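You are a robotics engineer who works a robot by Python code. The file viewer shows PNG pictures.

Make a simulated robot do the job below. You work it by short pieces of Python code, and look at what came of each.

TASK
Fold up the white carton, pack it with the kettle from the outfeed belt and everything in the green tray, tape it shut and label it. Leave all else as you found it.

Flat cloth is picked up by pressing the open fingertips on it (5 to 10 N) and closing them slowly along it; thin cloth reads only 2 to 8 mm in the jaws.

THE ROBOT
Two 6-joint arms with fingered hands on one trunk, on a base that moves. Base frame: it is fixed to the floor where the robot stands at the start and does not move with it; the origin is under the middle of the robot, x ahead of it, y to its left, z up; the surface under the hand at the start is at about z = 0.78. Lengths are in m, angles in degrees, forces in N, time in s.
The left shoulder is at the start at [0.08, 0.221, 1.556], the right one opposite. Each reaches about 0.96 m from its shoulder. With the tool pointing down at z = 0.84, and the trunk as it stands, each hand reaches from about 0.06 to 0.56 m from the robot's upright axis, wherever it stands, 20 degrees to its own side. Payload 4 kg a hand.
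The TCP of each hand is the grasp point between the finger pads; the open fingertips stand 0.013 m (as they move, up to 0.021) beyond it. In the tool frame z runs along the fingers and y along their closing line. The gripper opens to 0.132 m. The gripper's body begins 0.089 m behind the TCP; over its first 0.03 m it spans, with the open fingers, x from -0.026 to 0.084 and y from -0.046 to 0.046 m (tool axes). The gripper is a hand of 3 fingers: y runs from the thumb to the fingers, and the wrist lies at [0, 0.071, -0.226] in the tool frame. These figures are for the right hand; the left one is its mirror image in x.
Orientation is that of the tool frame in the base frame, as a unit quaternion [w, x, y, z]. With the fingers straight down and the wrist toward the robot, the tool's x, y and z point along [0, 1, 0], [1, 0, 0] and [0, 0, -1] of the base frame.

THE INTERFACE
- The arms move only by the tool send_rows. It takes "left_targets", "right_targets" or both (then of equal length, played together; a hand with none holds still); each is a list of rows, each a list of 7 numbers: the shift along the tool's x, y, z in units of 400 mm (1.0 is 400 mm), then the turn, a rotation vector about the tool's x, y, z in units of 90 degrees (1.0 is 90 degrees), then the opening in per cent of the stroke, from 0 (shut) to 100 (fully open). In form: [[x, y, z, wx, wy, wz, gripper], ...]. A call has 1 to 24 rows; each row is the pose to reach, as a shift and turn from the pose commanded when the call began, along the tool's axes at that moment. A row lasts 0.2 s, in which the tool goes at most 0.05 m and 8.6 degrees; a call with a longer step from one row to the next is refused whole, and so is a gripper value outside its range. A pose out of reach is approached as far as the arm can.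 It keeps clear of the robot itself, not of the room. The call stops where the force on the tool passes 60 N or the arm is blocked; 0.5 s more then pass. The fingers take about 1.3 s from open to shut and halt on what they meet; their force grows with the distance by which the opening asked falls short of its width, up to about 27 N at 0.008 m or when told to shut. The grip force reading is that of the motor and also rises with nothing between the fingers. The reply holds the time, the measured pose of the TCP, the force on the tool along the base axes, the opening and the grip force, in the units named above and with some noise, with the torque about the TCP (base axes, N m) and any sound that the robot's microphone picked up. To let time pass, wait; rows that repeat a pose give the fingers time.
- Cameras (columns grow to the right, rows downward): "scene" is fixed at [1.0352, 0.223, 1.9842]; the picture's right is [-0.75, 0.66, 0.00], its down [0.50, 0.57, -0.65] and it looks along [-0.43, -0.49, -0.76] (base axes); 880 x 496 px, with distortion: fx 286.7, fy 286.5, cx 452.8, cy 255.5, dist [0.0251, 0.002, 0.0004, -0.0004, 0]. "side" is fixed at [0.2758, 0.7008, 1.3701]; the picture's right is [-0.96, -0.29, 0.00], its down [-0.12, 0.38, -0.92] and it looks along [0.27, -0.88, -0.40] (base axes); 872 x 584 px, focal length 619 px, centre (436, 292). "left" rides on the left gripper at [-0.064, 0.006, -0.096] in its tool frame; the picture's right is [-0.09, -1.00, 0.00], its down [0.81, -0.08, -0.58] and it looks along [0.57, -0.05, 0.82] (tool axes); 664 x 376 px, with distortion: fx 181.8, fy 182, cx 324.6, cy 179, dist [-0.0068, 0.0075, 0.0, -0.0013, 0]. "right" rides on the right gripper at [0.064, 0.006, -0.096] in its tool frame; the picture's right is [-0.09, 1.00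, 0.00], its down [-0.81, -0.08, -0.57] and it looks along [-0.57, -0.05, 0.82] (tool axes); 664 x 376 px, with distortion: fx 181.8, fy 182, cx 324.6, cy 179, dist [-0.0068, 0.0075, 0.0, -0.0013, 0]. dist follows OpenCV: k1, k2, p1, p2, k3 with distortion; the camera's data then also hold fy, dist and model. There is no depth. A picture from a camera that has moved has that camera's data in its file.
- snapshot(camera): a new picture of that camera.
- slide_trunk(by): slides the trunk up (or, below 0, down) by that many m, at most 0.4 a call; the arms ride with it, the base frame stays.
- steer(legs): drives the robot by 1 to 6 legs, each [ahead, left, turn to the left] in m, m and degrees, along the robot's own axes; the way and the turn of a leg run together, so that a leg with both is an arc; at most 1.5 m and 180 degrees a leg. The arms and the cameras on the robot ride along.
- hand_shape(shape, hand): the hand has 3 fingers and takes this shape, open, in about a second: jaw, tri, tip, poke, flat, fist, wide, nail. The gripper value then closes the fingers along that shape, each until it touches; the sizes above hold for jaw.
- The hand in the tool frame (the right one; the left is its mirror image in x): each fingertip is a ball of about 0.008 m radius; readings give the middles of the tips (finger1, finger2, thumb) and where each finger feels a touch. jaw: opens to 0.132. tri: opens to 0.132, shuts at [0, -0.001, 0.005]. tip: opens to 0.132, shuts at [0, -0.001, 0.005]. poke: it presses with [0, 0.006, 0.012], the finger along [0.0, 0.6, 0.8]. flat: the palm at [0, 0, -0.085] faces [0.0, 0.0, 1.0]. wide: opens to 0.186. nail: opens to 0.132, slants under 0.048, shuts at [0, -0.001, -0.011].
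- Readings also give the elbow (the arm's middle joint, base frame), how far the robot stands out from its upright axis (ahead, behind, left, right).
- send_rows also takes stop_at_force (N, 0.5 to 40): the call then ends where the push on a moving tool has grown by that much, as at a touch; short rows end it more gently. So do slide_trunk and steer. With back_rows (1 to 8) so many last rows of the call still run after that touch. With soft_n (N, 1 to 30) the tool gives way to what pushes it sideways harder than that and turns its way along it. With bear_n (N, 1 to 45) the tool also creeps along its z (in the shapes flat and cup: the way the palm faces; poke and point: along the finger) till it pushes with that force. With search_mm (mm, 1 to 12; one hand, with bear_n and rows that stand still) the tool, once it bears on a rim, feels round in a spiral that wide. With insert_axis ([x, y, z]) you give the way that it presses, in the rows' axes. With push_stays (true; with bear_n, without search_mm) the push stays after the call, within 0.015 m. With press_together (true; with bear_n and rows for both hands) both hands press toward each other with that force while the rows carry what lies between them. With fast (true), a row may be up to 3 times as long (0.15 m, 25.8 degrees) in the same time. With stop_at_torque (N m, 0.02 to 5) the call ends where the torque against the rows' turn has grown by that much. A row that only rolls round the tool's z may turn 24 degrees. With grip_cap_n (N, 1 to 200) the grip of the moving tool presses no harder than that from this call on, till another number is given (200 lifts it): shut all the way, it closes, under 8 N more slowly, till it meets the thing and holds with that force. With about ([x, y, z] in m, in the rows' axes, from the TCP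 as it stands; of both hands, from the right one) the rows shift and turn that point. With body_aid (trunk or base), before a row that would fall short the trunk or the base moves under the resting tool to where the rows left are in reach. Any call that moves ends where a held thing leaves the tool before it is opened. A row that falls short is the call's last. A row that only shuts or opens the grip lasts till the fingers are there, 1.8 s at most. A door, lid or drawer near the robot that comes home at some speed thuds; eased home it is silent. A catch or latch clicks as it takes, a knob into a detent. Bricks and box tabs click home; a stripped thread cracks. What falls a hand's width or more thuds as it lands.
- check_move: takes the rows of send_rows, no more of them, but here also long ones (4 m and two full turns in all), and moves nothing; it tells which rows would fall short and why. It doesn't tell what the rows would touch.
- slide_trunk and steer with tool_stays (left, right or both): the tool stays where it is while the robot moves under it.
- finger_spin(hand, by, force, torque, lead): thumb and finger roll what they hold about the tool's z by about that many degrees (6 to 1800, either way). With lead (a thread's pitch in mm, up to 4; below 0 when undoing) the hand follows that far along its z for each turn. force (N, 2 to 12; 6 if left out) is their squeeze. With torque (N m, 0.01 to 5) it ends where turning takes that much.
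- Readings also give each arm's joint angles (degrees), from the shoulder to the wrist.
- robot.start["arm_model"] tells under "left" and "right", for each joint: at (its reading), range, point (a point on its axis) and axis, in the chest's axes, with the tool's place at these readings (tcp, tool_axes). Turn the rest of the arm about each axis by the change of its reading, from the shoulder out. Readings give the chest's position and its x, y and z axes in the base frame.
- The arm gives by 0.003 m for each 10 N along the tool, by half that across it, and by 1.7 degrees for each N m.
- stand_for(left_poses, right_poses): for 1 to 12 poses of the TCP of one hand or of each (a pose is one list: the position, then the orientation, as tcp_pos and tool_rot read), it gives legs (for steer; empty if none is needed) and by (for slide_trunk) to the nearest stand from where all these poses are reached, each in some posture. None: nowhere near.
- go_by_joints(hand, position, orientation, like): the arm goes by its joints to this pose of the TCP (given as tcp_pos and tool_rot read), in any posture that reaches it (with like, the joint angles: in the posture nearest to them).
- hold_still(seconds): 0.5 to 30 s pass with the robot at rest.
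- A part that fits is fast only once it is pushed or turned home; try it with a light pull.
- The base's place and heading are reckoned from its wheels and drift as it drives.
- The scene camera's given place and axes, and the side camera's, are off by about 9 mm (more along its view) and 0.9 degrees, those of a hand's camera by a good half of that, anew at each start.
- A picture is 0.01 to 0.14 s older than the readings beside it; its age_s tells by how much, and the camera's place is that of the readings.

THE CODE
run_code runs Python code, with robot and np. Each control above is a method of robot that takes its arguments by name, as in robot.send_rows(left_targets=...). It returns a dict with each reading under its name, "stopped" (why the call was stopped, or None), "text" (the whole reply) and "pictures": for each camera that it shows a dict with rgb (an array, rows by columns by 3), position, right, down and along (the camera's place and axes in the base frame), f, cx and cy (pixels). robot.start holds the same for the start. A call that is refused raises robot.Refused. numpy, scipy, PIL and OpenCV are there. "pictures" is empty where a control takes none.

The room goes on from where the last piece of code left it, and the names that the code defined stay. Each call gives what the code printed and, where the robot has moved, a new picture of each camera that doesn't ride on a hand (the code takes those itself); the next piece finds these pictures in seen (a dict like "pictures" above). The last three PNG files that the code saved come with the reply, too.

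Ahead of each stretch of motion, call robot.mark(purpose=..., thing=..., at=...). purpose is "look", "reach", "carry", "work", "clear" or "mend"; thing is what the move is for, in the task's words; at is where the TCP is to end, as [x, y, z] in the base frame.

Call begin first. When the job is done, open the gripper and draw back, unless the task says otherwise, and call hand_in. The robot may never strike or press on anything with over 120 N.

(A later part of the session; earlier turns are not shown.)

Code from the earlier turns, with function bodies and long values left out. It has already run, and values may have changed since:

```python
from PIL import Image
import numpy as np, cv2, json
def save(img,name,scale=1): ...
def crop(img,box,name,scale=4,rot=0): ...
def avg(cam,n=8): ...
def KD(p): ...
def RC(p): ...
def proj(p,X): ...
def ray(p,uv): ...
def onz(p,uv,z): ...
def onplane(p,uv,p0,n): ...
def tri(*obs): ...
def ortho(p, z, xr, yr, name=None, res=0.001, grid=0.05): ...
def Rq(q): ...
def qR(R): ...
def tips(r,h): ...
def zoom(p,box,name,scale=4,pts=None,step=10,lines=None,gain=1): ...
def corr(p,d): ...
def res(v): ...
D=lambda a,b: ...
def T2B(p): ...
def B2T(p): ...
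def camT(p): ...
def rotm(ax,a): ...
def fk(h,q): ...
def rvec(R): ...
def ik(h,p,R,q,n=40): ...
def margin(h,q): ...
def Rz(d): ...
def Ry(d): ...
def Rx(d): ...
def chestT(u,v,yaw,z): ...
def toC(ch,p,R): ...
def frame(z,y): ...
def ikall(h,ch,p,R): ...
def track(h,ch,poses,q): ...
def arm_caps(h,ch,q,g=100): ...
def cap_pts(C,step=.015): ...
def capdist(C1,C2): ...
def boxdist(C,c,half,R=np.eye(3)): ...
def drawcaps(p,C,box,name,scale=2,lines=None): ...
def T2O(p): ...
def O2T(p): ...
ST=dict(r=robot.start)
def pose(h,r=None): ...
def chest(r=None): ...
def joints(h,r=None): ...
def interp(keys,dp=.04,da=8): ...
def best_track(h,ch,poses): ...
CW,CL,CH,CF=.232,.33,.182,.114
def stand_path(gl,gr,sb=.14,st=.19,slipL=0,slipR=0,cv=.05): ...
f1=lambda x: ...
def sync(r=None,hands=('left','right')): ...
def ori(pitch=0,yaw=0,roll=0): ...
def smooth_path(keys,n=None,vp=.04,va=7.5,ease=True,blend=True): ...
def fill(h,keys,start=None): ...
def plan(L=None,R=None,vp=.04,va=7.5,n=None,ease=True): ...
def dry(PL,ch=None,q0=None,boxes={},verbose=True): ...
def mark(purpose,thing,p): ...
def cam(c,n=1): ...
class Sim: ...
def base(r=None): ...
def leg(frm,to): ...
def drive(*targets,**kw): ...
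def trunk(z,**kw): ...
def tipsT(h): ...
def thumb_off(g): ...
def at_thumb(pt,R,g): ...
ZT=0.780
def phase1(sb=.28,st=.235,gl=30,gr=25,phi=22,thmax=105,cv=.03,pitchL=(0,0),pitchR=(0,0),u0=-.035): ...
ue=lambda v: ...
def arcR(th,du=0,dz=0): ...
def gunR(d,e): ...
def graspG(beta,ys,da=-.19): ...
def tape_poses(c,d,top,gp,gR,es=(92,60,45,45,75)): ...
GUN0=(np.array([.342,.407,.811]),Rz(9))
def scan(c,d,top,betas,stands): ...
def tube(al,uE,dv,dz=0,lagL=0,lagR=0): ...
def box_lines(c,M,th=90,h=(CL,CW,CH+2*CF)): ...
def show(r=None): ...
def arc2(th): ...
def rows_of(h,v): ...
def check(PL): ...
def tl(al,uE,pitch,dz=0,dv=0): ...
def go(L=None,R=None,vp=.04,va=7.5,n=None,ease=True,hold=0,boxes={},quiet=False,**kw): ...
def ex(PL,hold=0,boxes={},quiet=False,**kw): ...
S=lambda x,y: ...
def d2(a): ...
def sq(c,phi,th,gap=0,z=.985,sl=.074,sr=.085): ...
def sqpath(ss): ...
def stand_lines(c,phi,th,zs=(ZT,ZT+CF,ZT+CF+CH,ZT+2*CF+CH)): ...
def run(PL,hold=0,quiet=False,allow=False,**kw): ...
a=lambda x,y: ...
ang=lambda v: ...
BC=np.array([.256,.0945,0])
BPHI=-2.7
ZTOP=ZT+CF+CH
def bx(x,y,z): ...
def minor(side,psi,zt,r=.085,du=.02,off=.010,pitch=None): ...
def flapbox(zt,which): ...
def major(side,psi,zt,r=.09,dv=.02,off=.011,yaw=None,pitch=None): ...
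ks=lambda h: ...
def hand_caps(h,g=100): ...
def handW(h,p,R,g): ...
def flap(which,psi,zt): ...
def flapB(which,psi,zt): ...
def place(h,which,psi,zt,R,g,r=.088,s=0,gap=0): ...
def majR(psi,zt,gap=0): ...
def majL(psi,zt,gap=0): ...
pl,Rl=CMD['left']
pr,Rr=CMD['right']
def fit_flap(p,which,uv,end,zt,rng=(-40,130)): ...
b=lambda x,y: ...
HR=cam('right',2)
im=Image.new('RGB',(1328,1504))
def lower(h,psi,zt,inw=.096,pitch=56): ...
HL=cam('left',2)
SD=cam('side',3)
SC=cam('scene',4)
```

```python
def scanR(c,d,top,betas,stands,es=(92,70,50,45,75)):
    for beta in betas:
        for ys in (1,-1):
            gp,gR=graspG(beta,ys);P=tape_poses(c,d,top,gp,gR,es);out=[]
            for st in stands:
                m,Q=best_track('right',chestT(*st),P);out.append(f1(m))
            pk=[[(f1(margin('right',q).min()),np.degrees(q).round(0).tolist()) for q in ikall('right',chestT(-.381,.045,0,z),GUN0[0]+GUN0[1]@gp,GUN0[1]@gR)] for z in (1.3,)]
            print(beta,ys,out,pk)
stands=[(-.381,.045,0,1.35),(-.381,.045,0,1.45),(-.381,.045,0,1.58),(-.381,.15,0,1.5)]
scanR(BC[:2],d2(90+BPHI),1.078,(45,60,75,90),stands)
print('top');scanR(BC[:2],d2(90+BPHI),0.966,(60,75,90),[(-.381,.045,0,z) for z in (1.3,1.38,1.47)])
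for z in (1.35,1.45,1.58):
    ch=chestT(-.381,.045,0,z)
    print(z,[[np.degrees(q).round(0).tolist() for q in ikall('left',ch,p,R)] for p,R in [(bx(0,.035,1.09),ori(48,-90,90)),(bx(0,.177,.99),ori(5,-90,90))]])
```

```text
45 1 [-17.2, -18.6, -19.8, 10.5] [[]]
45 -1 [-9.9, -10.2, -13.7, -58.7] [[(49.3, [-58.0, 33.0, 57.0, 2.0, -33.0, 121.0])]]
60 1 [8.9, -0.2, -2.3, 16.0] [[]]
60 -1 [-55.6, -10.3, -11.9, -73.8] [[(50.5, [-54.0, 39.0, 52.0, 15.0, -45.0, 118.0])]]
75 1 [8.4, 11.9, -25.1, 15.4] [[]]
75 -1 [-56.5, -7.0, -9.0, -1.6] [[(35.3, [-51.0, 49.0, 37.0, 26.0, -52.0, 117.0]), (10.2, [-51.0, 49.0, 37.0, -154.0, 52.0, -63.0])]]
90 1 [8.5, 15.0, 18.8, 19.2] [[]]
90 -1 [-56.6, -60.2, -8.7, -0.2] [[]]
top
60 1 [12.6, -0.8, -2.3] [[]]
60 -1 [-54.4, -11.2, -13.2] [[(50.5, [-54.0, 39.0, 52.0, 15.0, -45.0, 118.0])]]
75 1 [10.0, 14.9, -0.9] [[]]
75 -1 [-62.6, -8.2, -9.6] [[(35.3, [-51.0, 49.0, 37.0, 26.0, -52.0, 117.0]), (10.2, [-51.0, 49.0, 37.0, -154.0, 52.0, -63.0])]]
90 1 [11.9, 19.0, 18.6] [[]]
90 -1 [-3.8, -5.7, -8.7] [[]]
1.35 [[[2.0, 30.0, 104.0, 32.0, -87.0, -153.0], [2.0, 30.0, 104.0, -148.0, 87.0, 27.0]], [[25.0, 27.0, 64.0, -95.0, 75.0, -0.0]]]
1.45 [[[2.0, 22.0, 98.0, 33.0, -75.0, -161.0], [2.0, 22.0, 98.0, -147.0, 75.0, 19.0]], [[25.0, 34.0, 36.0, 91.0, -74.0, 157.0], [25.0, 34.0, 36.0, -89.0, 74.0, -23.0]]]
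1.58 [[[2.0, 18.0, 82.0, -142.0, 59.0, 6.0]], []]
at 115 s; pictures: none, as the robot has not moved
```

```python
import inspect,time
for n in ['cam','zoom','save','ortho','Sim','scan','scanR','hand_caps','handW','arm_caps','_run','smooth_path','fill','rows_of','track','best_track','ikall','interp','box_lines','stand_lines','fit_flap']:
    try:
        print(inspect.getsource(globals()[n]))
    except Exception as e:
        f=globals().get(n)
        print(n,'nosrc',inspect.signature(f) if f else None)
ps=cam('scene');pd=cam('side')
save(ps['rgb'],'scene.png');save(pd['rgb'],'side.png')
```

```text
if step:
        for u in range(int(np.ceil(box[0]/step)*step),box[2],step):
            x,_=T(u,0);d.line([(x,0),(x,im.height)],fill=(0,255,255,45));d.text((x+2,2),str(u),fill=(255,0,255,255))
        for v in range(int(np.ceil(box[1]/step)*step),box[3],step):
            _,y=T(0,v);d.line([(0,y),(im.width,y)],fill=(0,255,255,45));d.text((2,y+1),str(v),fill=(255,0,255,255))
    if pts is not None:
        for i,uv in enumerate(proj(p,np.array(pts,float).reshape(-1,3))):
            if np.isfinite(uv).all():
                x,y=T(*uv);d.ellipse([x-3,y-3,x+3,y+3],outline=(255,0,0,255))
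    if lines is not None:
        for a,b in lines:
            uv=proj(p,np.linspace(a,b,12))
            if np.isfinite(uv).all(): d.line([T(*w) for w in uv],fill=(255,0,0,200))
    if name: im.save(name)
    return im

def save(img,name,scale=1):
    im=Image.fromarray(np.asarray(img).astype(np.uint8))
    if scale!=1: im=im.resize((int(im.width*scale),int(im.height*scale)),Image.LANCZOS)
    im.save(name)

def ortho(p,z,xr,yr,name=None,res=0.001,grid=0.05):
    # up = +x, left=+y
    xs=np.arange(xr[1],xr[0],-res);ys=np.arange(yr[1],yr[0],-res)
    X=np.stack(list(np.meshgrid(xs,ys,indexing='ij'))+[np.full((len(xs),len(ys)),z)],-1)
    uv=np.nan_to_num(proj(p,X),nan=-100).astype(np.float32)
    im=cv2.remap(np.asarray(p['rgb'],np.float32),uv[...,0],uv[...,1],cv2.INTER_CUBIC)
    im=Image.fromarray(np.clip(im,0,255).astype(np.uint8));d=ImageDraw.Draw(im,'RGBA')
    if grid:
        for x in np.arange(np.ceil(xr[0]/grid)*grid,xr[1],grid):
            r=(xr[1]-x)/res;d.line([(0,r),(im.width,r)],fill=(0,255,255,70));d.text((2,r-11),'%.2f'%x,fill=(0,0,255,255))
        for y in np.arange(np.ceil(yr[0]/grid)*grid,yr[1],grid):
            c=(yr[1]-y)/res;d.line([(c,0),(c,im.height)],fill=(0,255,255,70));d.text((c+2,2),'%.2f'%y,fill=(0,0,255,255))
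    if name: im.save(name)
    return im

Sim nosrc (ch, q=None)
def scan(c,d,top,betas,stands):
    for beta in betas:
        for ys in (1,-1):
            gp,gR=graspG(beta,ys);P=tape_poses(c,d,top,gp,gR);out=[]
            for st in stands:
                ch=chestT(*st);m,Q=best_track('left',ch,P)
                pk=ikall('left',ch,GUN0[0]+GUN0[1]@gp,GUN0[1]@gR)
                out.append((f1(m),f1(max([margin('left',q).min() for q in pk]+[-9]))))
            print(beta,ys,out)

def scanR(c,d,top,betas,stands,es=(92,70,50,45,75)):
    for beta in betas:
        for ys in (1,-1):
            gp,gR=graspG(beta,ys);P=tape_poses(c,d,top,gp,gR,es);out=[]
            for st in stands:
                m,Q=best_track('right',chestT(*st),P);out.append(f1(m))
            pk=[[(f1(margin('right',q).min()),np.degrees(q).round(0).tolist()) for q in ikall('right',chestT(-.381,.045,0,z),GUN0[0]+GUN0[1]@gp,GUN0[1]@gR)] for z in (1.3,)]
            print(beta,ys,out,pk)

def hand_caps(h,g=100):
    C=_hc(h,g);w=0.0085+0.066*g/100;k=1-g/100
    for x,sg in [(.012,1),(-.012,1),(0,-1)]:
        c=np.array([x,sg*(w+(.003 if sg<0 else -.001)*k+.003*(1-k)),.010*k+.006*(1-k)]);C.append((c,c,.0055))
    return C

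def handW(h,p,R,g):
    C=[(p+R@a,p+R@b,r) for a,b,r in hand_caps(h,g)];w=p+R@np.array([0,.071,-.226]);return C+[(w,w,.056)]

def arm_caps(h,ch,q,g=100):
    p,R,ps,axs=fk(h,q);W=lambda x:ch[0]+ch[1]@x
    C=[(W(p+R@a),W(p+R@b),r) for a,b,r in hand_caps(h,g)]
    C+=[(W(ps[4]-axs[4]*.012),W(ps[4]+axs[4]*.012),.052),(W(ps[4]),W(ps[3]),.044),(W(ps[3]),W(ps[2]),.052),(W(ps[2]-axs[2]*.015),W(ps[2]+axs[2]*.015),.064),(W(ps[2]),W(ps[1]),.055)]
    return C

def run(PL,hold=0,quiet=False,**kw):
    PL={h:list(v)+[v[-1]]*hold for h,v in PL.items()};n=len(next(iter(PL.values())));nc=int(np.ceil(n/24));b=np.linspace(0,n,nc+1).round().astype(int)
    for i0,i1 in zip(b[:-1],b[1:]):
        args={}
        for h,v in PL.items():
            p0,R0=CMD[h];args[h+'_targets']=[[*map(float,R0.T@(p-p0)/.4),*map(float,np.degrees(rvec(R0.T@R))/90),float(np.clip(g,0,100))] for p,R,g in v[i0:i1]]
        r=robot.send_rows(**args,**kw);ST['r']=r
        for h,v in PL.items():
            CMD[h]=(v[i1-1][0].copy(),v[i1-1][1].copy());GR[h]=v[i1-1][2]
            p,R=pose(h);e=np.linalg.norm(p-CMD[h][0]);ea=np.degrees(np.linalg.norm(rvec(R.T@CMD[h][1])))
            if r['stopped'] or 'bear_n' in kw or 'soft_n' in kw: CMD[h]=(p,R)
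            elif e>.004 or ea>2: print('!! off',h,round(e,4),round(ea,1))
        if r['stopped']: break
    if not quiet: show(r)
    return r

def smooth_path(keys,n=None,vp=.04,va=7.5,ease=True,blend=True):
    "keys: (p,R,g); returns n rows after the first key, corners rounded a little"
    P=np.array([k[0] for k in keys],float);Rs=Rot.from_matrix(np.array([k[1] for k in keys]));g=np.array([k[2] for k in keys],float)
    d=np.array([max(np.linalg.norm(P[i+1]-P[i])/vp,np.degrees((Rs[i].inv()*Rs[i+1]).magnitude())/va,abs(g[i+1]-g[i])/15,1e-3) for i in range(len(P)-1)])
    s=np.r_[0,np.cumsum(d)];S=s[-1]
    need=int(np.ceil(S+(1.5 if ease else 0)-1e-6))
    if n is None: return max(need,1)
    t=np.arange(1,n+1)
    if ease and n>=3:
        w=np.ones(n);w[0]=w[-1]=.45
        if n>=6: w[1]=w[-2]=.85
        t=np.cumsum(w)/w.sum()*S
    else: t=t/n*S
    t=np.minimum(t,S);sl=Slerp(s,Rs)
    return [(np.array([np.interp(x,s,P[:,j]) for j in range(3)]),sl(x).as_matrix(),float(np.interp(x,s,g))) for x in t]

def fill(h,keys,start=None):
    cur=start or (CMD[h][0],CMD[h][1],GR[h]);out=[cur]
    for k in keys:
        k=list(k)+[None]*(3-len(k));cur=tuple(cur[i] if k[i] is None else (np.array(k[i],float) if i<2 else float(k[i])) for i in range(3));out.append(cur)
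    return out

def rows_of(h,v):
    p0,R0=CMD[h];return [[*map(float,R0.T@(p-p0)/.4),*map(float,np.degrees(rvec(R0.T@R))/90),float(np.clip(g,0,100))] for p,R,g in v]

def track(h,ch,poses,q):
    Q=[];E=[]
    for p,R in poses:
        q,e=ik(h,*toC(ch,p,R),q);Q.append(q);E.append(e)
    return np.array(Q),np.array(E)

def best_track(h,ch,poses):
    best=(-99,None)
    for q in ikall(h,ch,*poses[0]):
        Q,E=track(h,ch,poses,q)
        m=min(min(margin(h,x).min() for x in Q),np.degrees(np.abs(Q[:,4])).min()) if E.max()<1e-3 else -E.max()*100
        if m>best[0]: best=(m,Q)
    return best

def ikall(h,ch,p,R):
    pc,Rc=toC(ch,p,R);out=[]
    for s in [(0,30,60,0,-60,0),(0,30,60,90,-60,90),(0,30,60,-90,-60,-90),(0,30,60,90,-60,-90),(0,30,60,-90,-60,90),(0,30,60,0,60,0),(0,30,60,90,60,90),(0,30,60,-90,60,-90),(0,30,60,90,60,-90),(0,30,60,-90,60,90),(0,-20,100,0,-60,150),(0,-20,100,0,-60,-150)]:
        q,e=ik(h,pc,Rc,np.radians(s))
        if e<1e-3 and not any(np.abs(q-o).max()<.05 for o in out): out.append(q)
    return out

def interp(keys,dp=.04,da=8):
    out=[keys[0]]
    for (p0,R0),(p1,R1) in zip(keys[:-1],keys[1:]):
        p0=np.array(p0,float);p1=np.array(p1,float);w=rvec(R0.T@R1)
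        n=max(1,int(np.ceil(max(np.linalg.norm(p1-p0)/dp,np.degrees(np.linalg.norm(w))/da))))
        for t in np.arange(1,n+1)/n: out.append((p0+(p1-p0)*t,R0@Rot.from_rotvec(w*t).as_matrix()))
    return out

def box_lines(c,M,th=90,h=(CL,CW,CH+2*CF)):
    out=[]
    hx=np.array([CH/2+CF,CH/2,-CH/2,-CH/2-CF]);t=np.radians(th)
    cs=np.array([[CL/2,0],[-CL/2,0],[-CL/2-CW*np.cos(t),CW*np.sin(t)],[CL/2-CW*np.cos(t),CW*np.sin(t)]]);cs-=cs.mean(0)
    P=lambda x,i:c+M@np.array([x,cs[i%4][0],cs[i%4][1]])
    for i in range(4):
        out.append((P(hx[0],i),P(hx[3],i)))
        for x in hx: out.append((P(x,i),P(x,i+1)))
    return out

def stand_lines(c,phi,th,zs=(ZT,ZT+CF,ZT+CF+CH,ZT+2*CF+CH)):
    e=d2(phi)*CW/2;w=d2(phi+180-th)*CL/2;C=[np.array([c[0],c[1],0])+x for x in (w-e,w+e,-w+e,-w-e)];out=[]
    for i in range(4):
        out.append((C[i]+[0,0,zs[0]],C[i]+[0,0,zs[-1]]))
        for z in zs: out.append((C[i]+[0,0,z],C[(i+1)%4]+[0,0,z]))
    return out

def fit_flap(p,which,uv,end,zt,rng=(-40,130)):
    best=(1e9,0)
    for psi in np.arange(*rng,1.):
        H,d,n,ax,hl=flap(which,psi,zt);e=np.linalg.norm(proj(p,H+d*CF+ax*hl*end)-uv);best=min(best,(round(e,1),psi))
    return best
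at 115 s; pictures: scene.png, side.png
```

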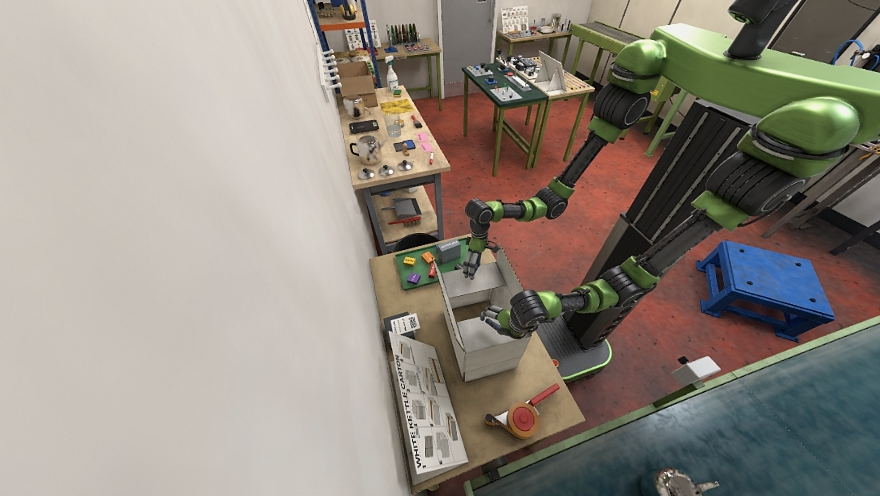

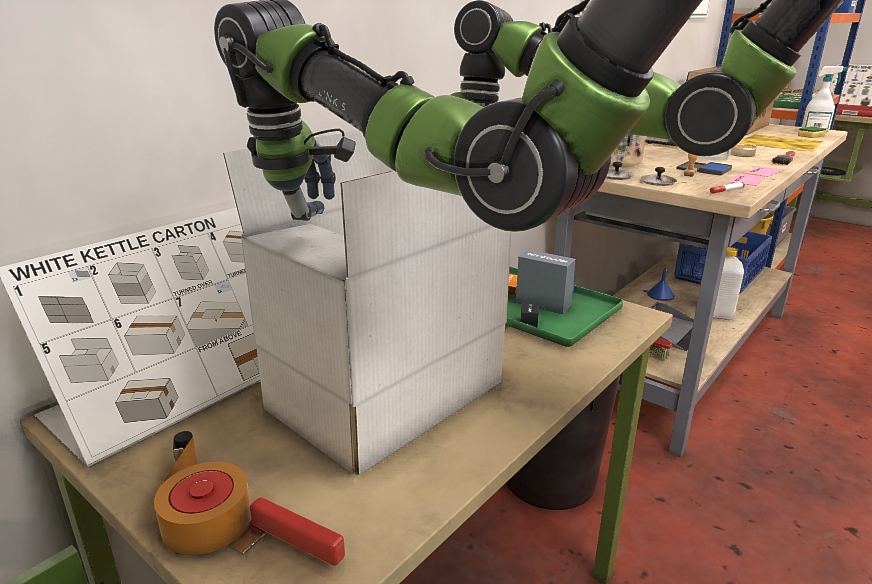

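```python
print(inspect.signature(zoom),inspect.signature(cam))
zoom(pd,(130,410,370,584),'g1.png',5,step=0)
zoom(ps,(470,370,580,450),'g2.png',10,step=0)
zoom(pd,(0,200,280,470),'g3.png',4,step=0)
```

```text
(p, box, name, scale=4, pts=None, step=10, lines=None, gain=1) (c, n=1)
at 115 s; pictures: g1.png, g2.png, g3.png
```

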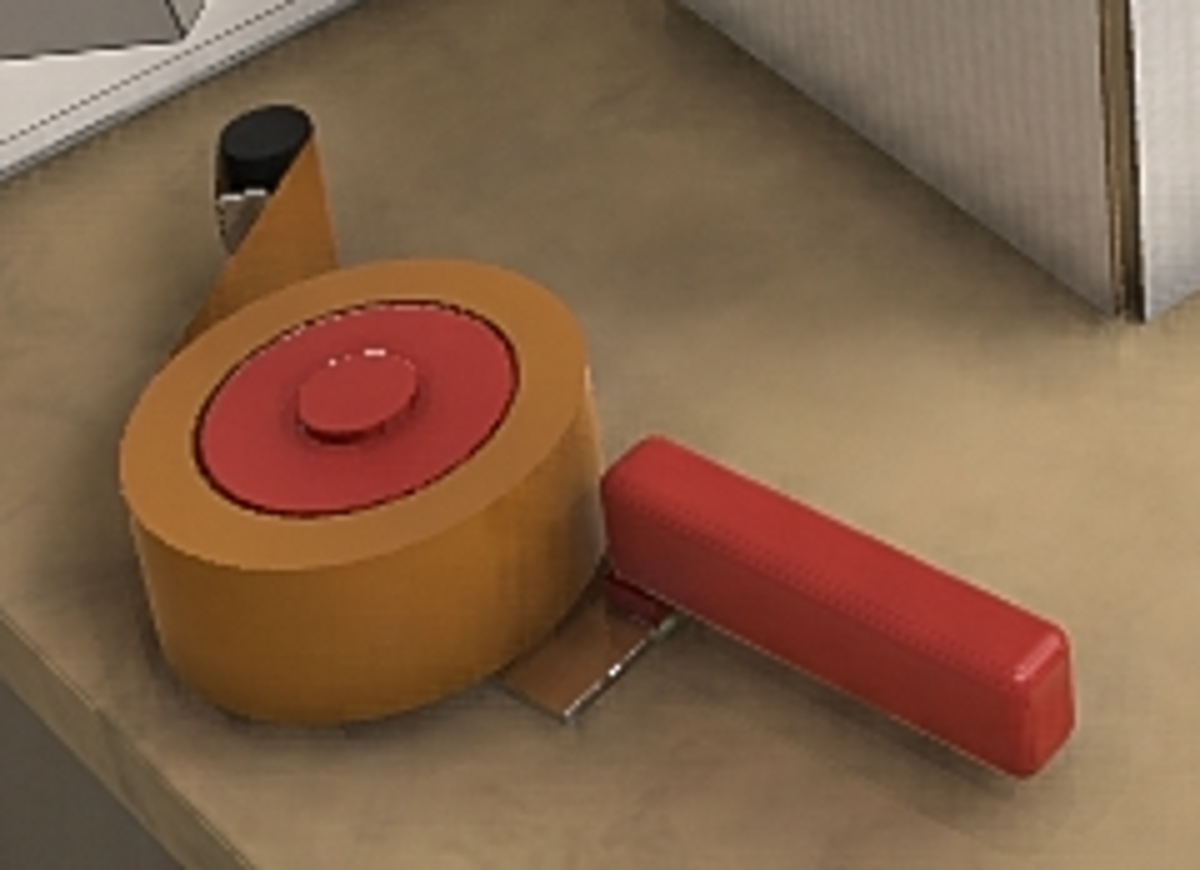

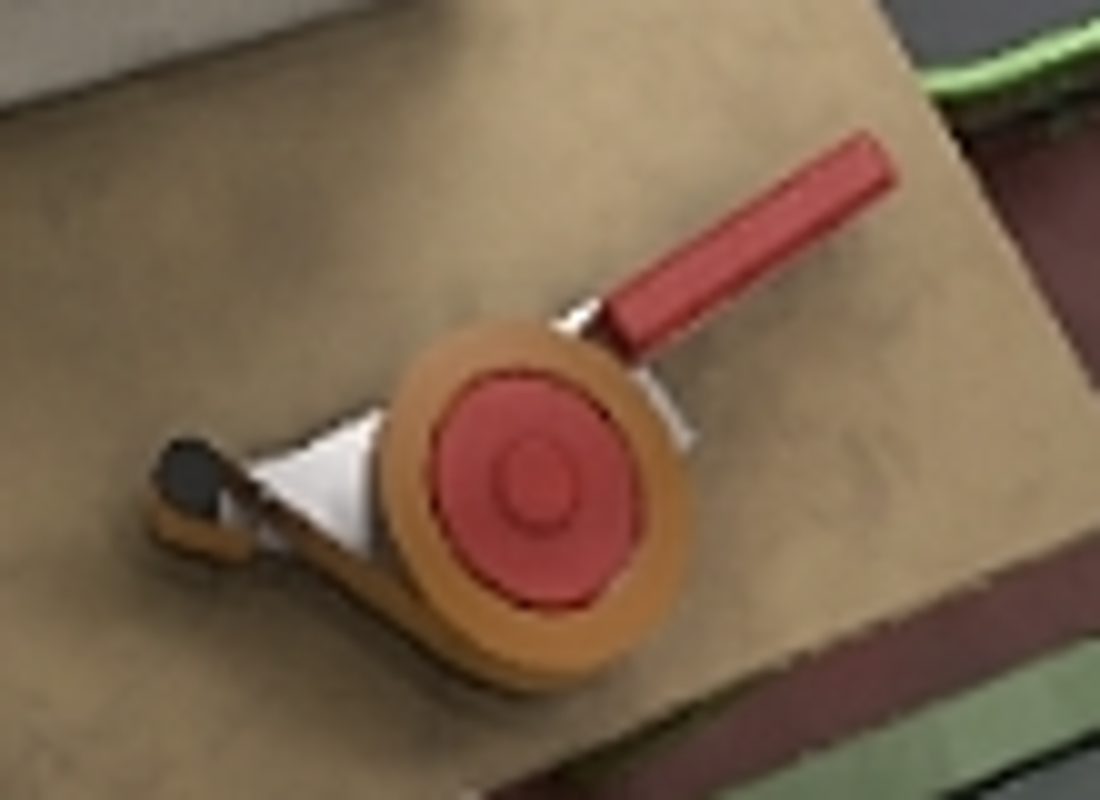

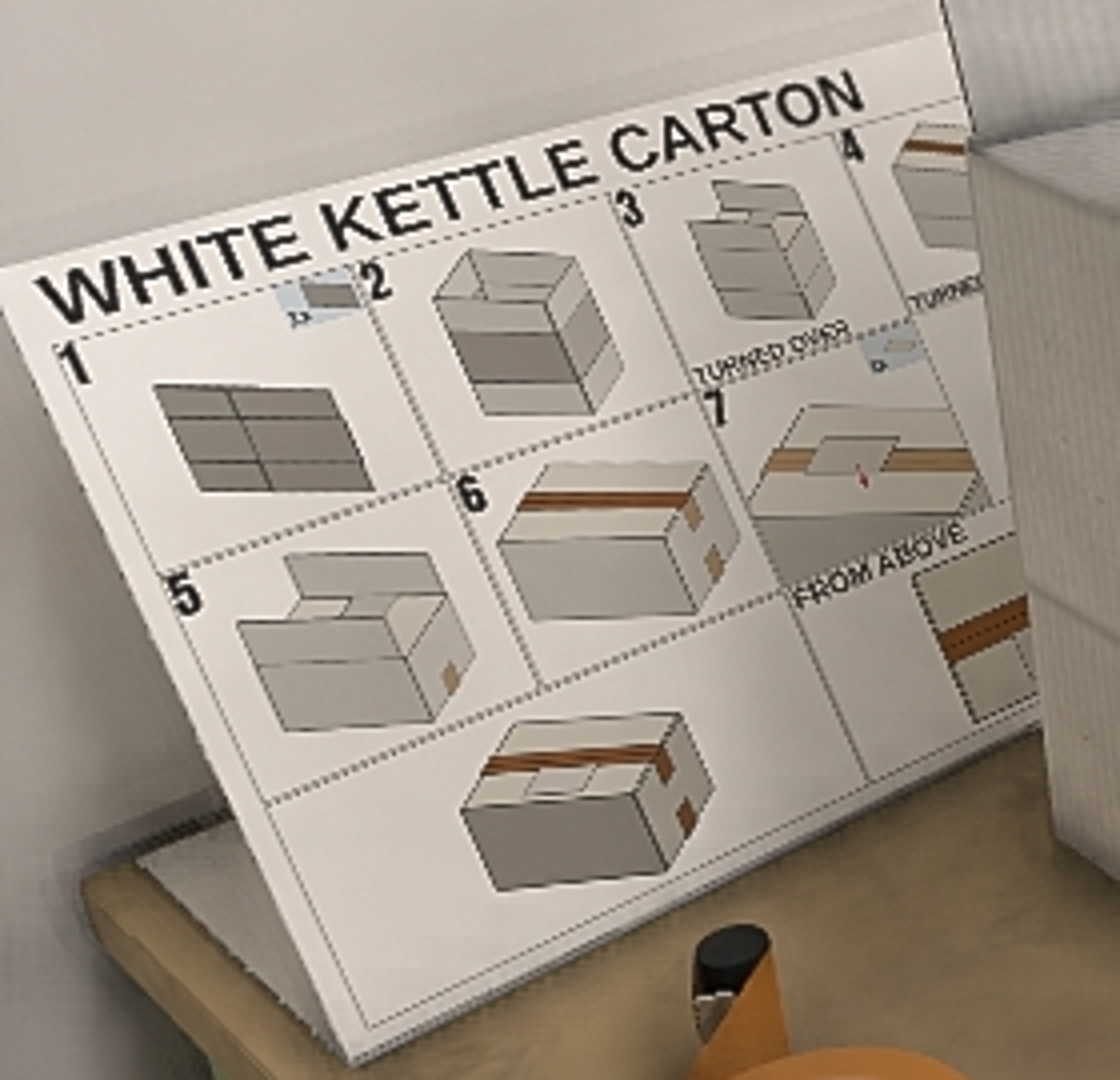

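```python
def majL2(psi,zt,gap=0,s=None):
    s=np.interp(psi,[0,40,90],[.012,.025,.055]) if s is None else s
    return place('left','near',psi,zt,ori(20+27*max(psi,0)/90,-55,0),3,r=.088,s=s,gap=gap)[0]
def majR2(psi,zt,gap=0,s=None):
    s=np.interp(psi,[0,40,90],[0,-.012,-.05]) if s is None else s
    return place('right','far',psi,zt,ori(60,BPHI,90),3,r=np.interp(psi,[0,45,90],[.097,.092,.088]),s=s,gap=gap)[0]
kR=majR2(-14,ZTOP,.015);kL=majL2(0,ZTOP,.018)
Lk=[((.26,.24,1.19),ori(25,-60)),((.2,.30,1.21),ori(15,-58)),((.11,.27,1.19),ori(15,-55)),((.095,.18,1.17),ori(18,-55)),kL]
Rk=[((.27,-.01,1.2),ori(38,30,45)),((.33,.03,1.24),ori(45,10,75)),(kR[0]+[0,0,.055],ori(56,BPHI,90)),kR]
bxs=dict(near=flapB('near',0,ZTOP),far=flapB('far',-14,ZTOP),ml=flapB('left',93,ZTOP),mr=flapB('right',93,ZTOP))
PL=plan(Lk,Rk);qe=dry(PL,boxes=bxs);print(check(PL));print(kL[0],kR[0])
psis=np.arange(0,91,7.5)
FL={'left':[majL2(0,ZTOP,.009),majL2(0,ZTOP,0.003)]+[majL2(p,ZTOP) for p in psis],'right':[majR2(-14,ZTOP,.003),majR2(-7,ZTOP)]+[majR2(p,ZTOP) for p in psis]}
dry(FL,q0=qe,boxes={'body':(bx(0,0,ZTOP-.15),np.array([CW/2,CL/2,.148]),Rz(BPHI))})
for a,b in zip(FL['left'],FL['right']): print(a[0].round(3),b[0].round(3))
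print([l for l in ST['r']['text'].split('\n') if 'stands out' in l or 'trunk' in l])
```

```text
left n 20 err 0.0002 margin [ 78.  54.  21. 127.   7. 101.] min|j6| 95 step 5 end [  0. -12. 125.  24. -95. -49.]
right n 20 err 0.0002 margin [ 90.  69.  30. 125.   2.  81.] min|j6| 53 step 16 end [-17.  55.  32.  37. -53.  85.]
  arms 0.138@0 {'table_l': (0.342, 0), 'table_r': (0.34, 0), 'near_l': (0.009, 11), 'near_r': (0.042, 2), 'far_l': (0.086, 0), 'far_r': (0.011, 19), 'ml_l': (0.047, 0), 'ml_r': (0.117, 19), 'mr_l': (0.1, 19), 'mr_r': (0.045, 0)}
every row is in reach
left fingertips at the last pose, as now bent (base frame): [[0.461, -0.055, 1.17], [0.484, -0.05, 1.17], [0.471, -0.045, 1.15]]
right fingertips at the last pose, as now bent (base frame): [[0.795, -0.228, 1.156], [0.776, -0.219, 1.144], [0.795, -0.203, 1.15]]
[0.098 0.114 1.164] [0.458 0.085 1.154]
left n 15 err 0.0001 margin [103.  56.  22. 140.   7. 122.] min|j6| 95 step 3 end [  -4.   16.   94.    2. -108.  -50.]
right n 15 err 0.0002 margin [ 87.  73.  39. 129.  44.  70.] min|j6| 56 step 11 end [-18.  18.  88.  30. -67.  98.]
  arms 0.040@12 {'table_l': (0.299, 14), 'table_r': (0.299, 14), 'body_l': (0.004, 14), 'body_r': (0.004, 14)}
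[0.107 0.114 1.164] [0.447 0.086 1.157]
[0.113 0.113 1.164] [0.427 0.086 1.167]
[0.116 0.113 1.164] [0.407 0.087 1.173]
[0.129 0.115 1.166] [0.39  0.086 1.175]
[0.142 0.117 1.167] [0.374 0.084 1.175]
[0.155 0.119 1.166] [0.358 0.083 1.173]
[0.167 0.12  1.162] [0.344 0.081 1.168]
[0.18  0.122 1.157] [0.333 0.08  1.163]
[0.19  0.126 1.152] [0.322 0.076 1.157]
[0.199 0.13  1.146] [0.312 0.07  1.15 ]
[0.207 0.134 1.138] [0.304 0.065 1.141]
[0.215 0.138 1.13 ] [0.296 0.06  1.131]
[0.221 0.142 1.121] [0.29  0.054 1.121]
[0.227 0.146 1.11 ] [0.285 0.049 1.11 ]
[0.231 0.151 1.099] [0.282 0.043 1.098]
['trunk travel left (down, up): [-0.834, 0.006]', 'stands out: [0.691, 0.29, 0.296, 0.303]']
at 115 s; pictures: scene, side
```

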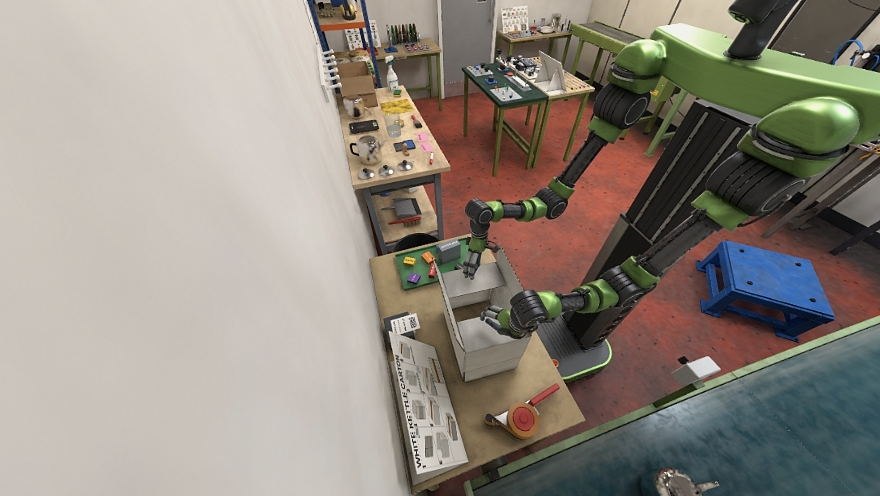

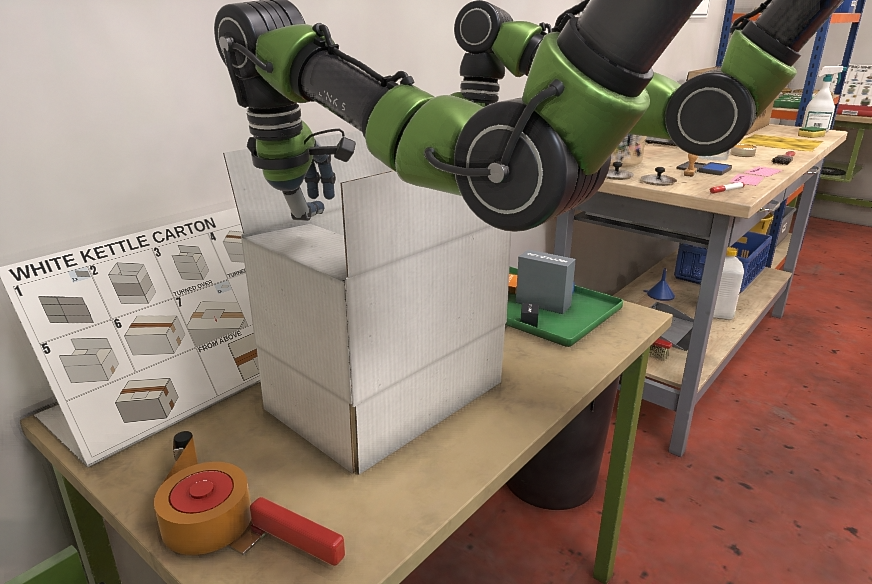

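```python
mark('reach','bottom major flaps of the white carton',kL[0])
r=run(PL)
ps=cam('scene');pd=cam('side');pl=cam('left');pr=cam('right')
def flines(which,psi,zt):
    H,d,n,ax,hl=flap(which,psi,zt);a,b=H-ax*hl,H+ax*hl
    return [(a,b),(a,a+d*CF),(b,b+d*CF),(a+d*CF,b+d*CF)]
LN=flines('near',0,ZTOP)+flines('far',-14,ZTOP)
zoom(ps,(400,210,580,400),'a.png',5,step=0,lines=LN)
zoom(pd,(170,60,560,490),'b.png',2,step=0,lines=LN)
save(np.vstack([pl['rgb'],pr['rgb']]),'c.png',1.3)
```

```text
!! off left 0.0049 0.5
left [0.1   0.117 1.161] z [ 0.54 -0.77 -0.34] y [ 0.2  -0.27  0.94] F [0.3 0.3 0.7]  T [-0.01  0.04  0.  ] w 0.0037 gf 0.1 q [  1. -12. 125.  25. -94. -50.]
right [0.457 0.084 1.153] z [ 0.51 -0.02 -0.86] y [-0.05 -1.   -0.01] F [0.3 0.  0.5]  T [-0.   -0.02  0.  ] w 0.0036 gf 0.0 q [-17.  53.  38.  36. -55.  86.]
t 120.4 []
at 120 s; pictures: scene, side, a.png, b.png, c.png
```

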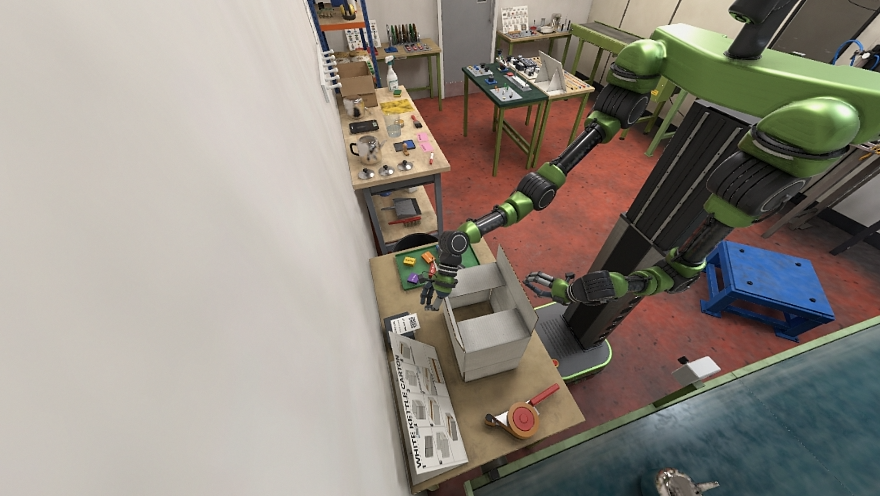

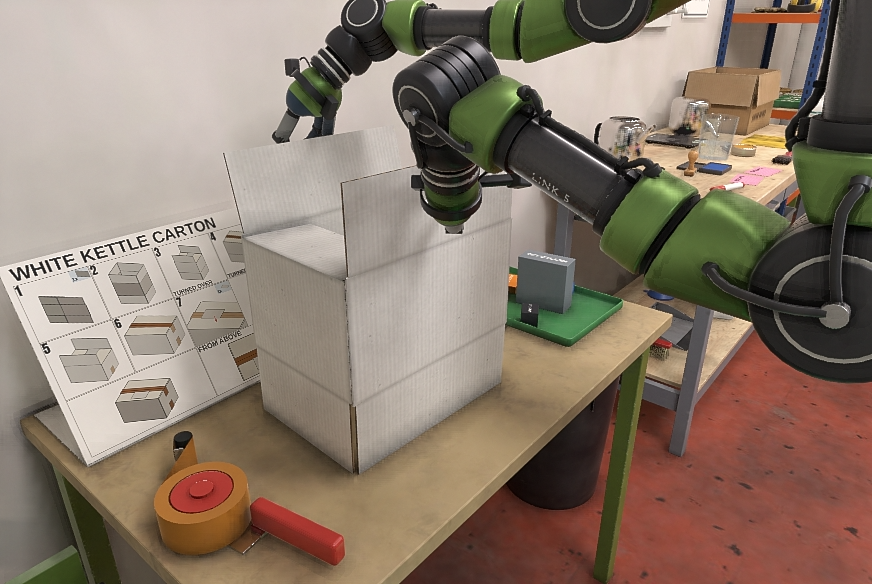

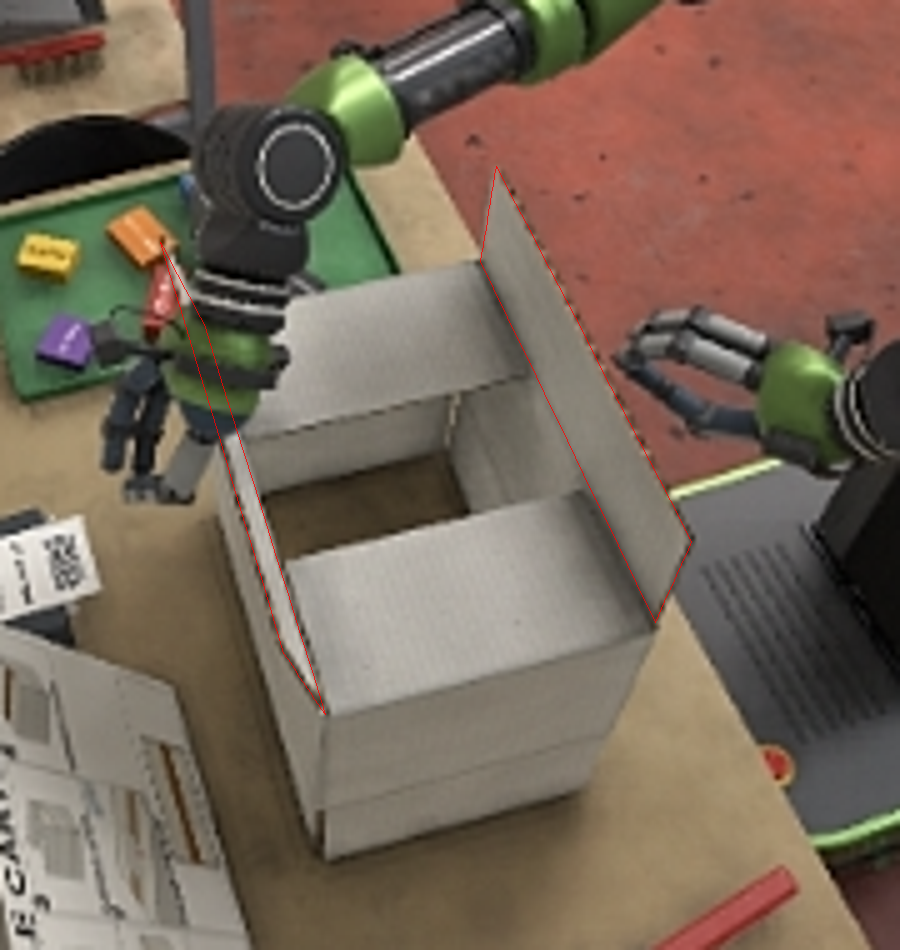

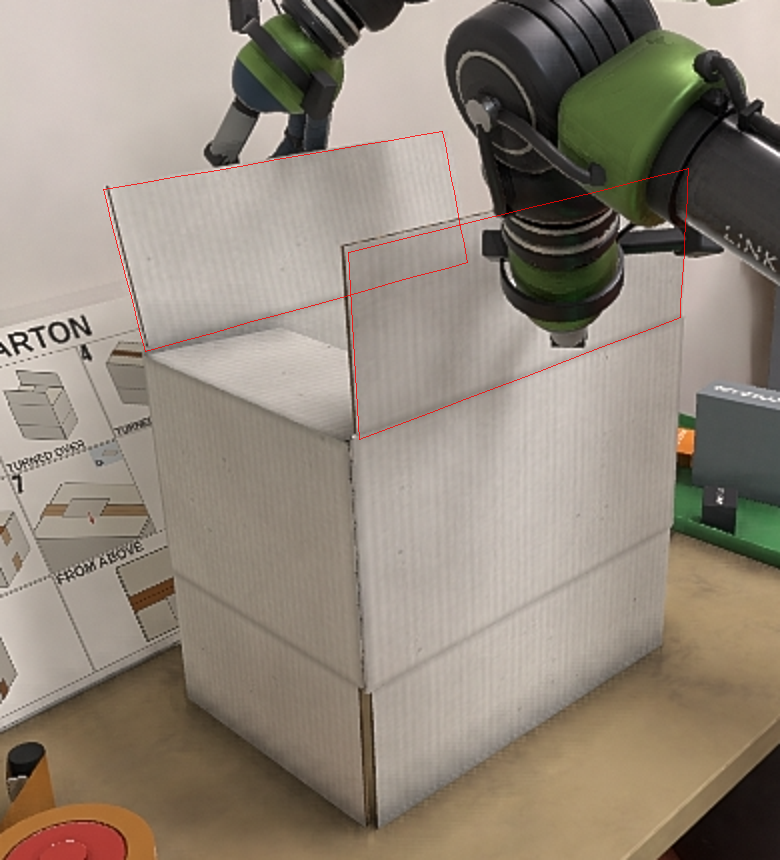

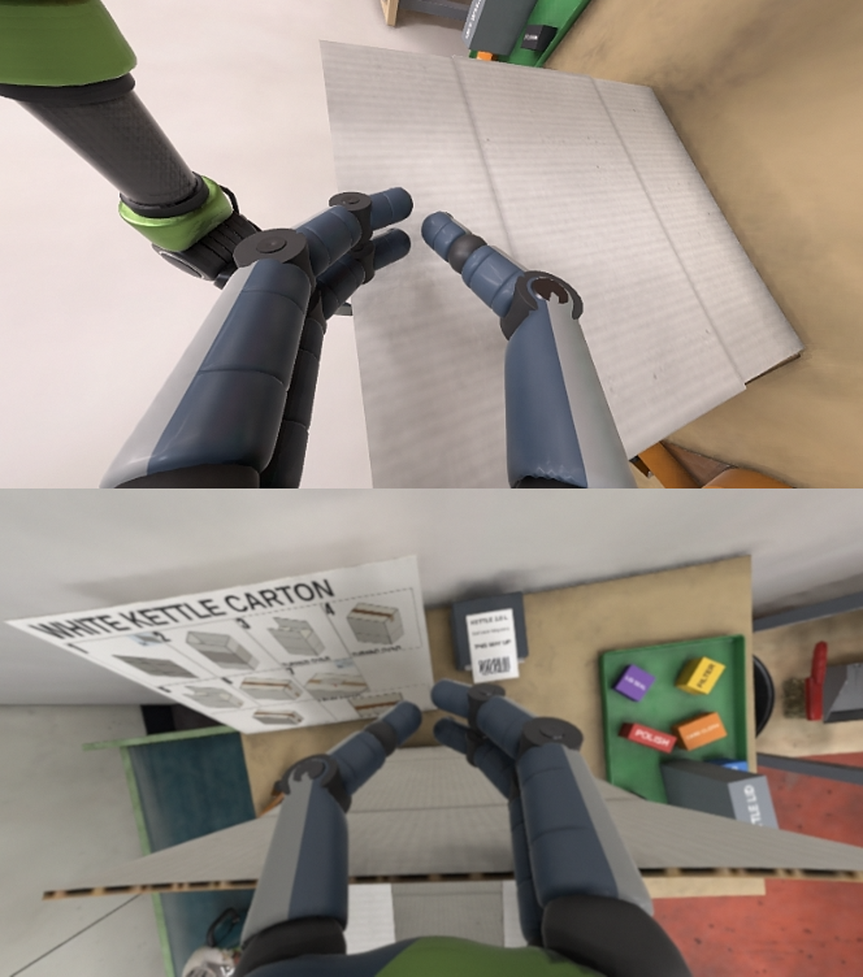

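```python
PIC=globals().get('PIC',{}) if isinstance(globals().get('PIC',{}),dict) else {}
PIC['tray1']=cam('right',4)
def majL2(psi,zt,gap=0,s=None):
    s=np.interp(psi,[0,40,90],[.012,.025,.055]) if s is None else s
    return place('left','near',psi,zt,ori(20+27*max(psi,0)/90,-55,0),3,r=np.interp(psi,[0,30,90],[.094,.092,.088]),s=s,gap=gap)[0]
ts=np.array([0,.04,.1,.17,.25,.33,.42,.51,.6,.69,.77,.84,.9])
FL={'left':[majL2(0,ZTOP,.009)]+[majL2(90*t,ZTOP) for t in ts],'right':[majR2(-14,ZTOP,.008)]+[majR2(-14+104*t,ZTOP) for t in ts]}
mark('work','bottom major flaps of the white carton',FL['left'][-1][0])
r=ex(FL,boxes={'body':(bx(0,0,ZTOP-.15),np.array([CW/2,CL/2,.148]),Rz(BPHI))})
ps=cam('scene');pd=cam('side');pl=cam('left');pr=cam('right')
LN=flines('near',81,ZTOP)+flines('far',80,ZTOP)+stand_lines(BC,BPHI,90,(ZT,ZTOP))
zoom(ps,(400,210,580,400),'a.png',5,step=0,lines=LN)
zoom(pd,(170,60,560,490),'b.png',2,step=0,lines=LN)
save(np.vstack([pl['rgb'],pr['rgb']]),'c.png',1.3)
```

```text
left n 14 err 0.0002 margin [103.  56.  21. 140.   7. 122.] min|j6| 96 step 3 end [  -4.   15.   97.    5. -108.  -50.]
right n 14 err 0.0002 margin [ 87.  71.  36. 129.  44.  70.] min|j6| 55 step 8 end [-19.  19.  89.  29. -69.  99.]
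  arms 0.041@12 {'table_l': (0.312, 13), 'table_r': (0.315, 13), 'body_l': (0.017, 13), 'body_r': (0.02, 13)}
left [0.227 0.148 1.114] z [ 0.41 -0.6  -0.68] y [ 0.39 -0.56  0.73] F [ 0.6 -2.9  6.3]  T [-0.04  0.   -0.05] w 0.0033 gf 0.1 q [  -3.   14.   98.    6. -108.  -50.]
right [0.285 0.051 1.116] z [ 0.51 -0.01 -0.86] y [-0.05 -1.   -0.01] F [0.3 1.3 4.4]  T [-0.02  0.01  0.  ] w 0.0036 gf 0.1 q [-19.  18.  90.  30. -69. 100.]
t 123.7 ['left_touch: [-, -, [0.0046, -0.0098, 0.0137]]', 'right_touch: [-, [-0.0159, 0.0062, 0.0139], -]']
at 124 s; pictures: scene, side, a.png, b.png, c.png
```

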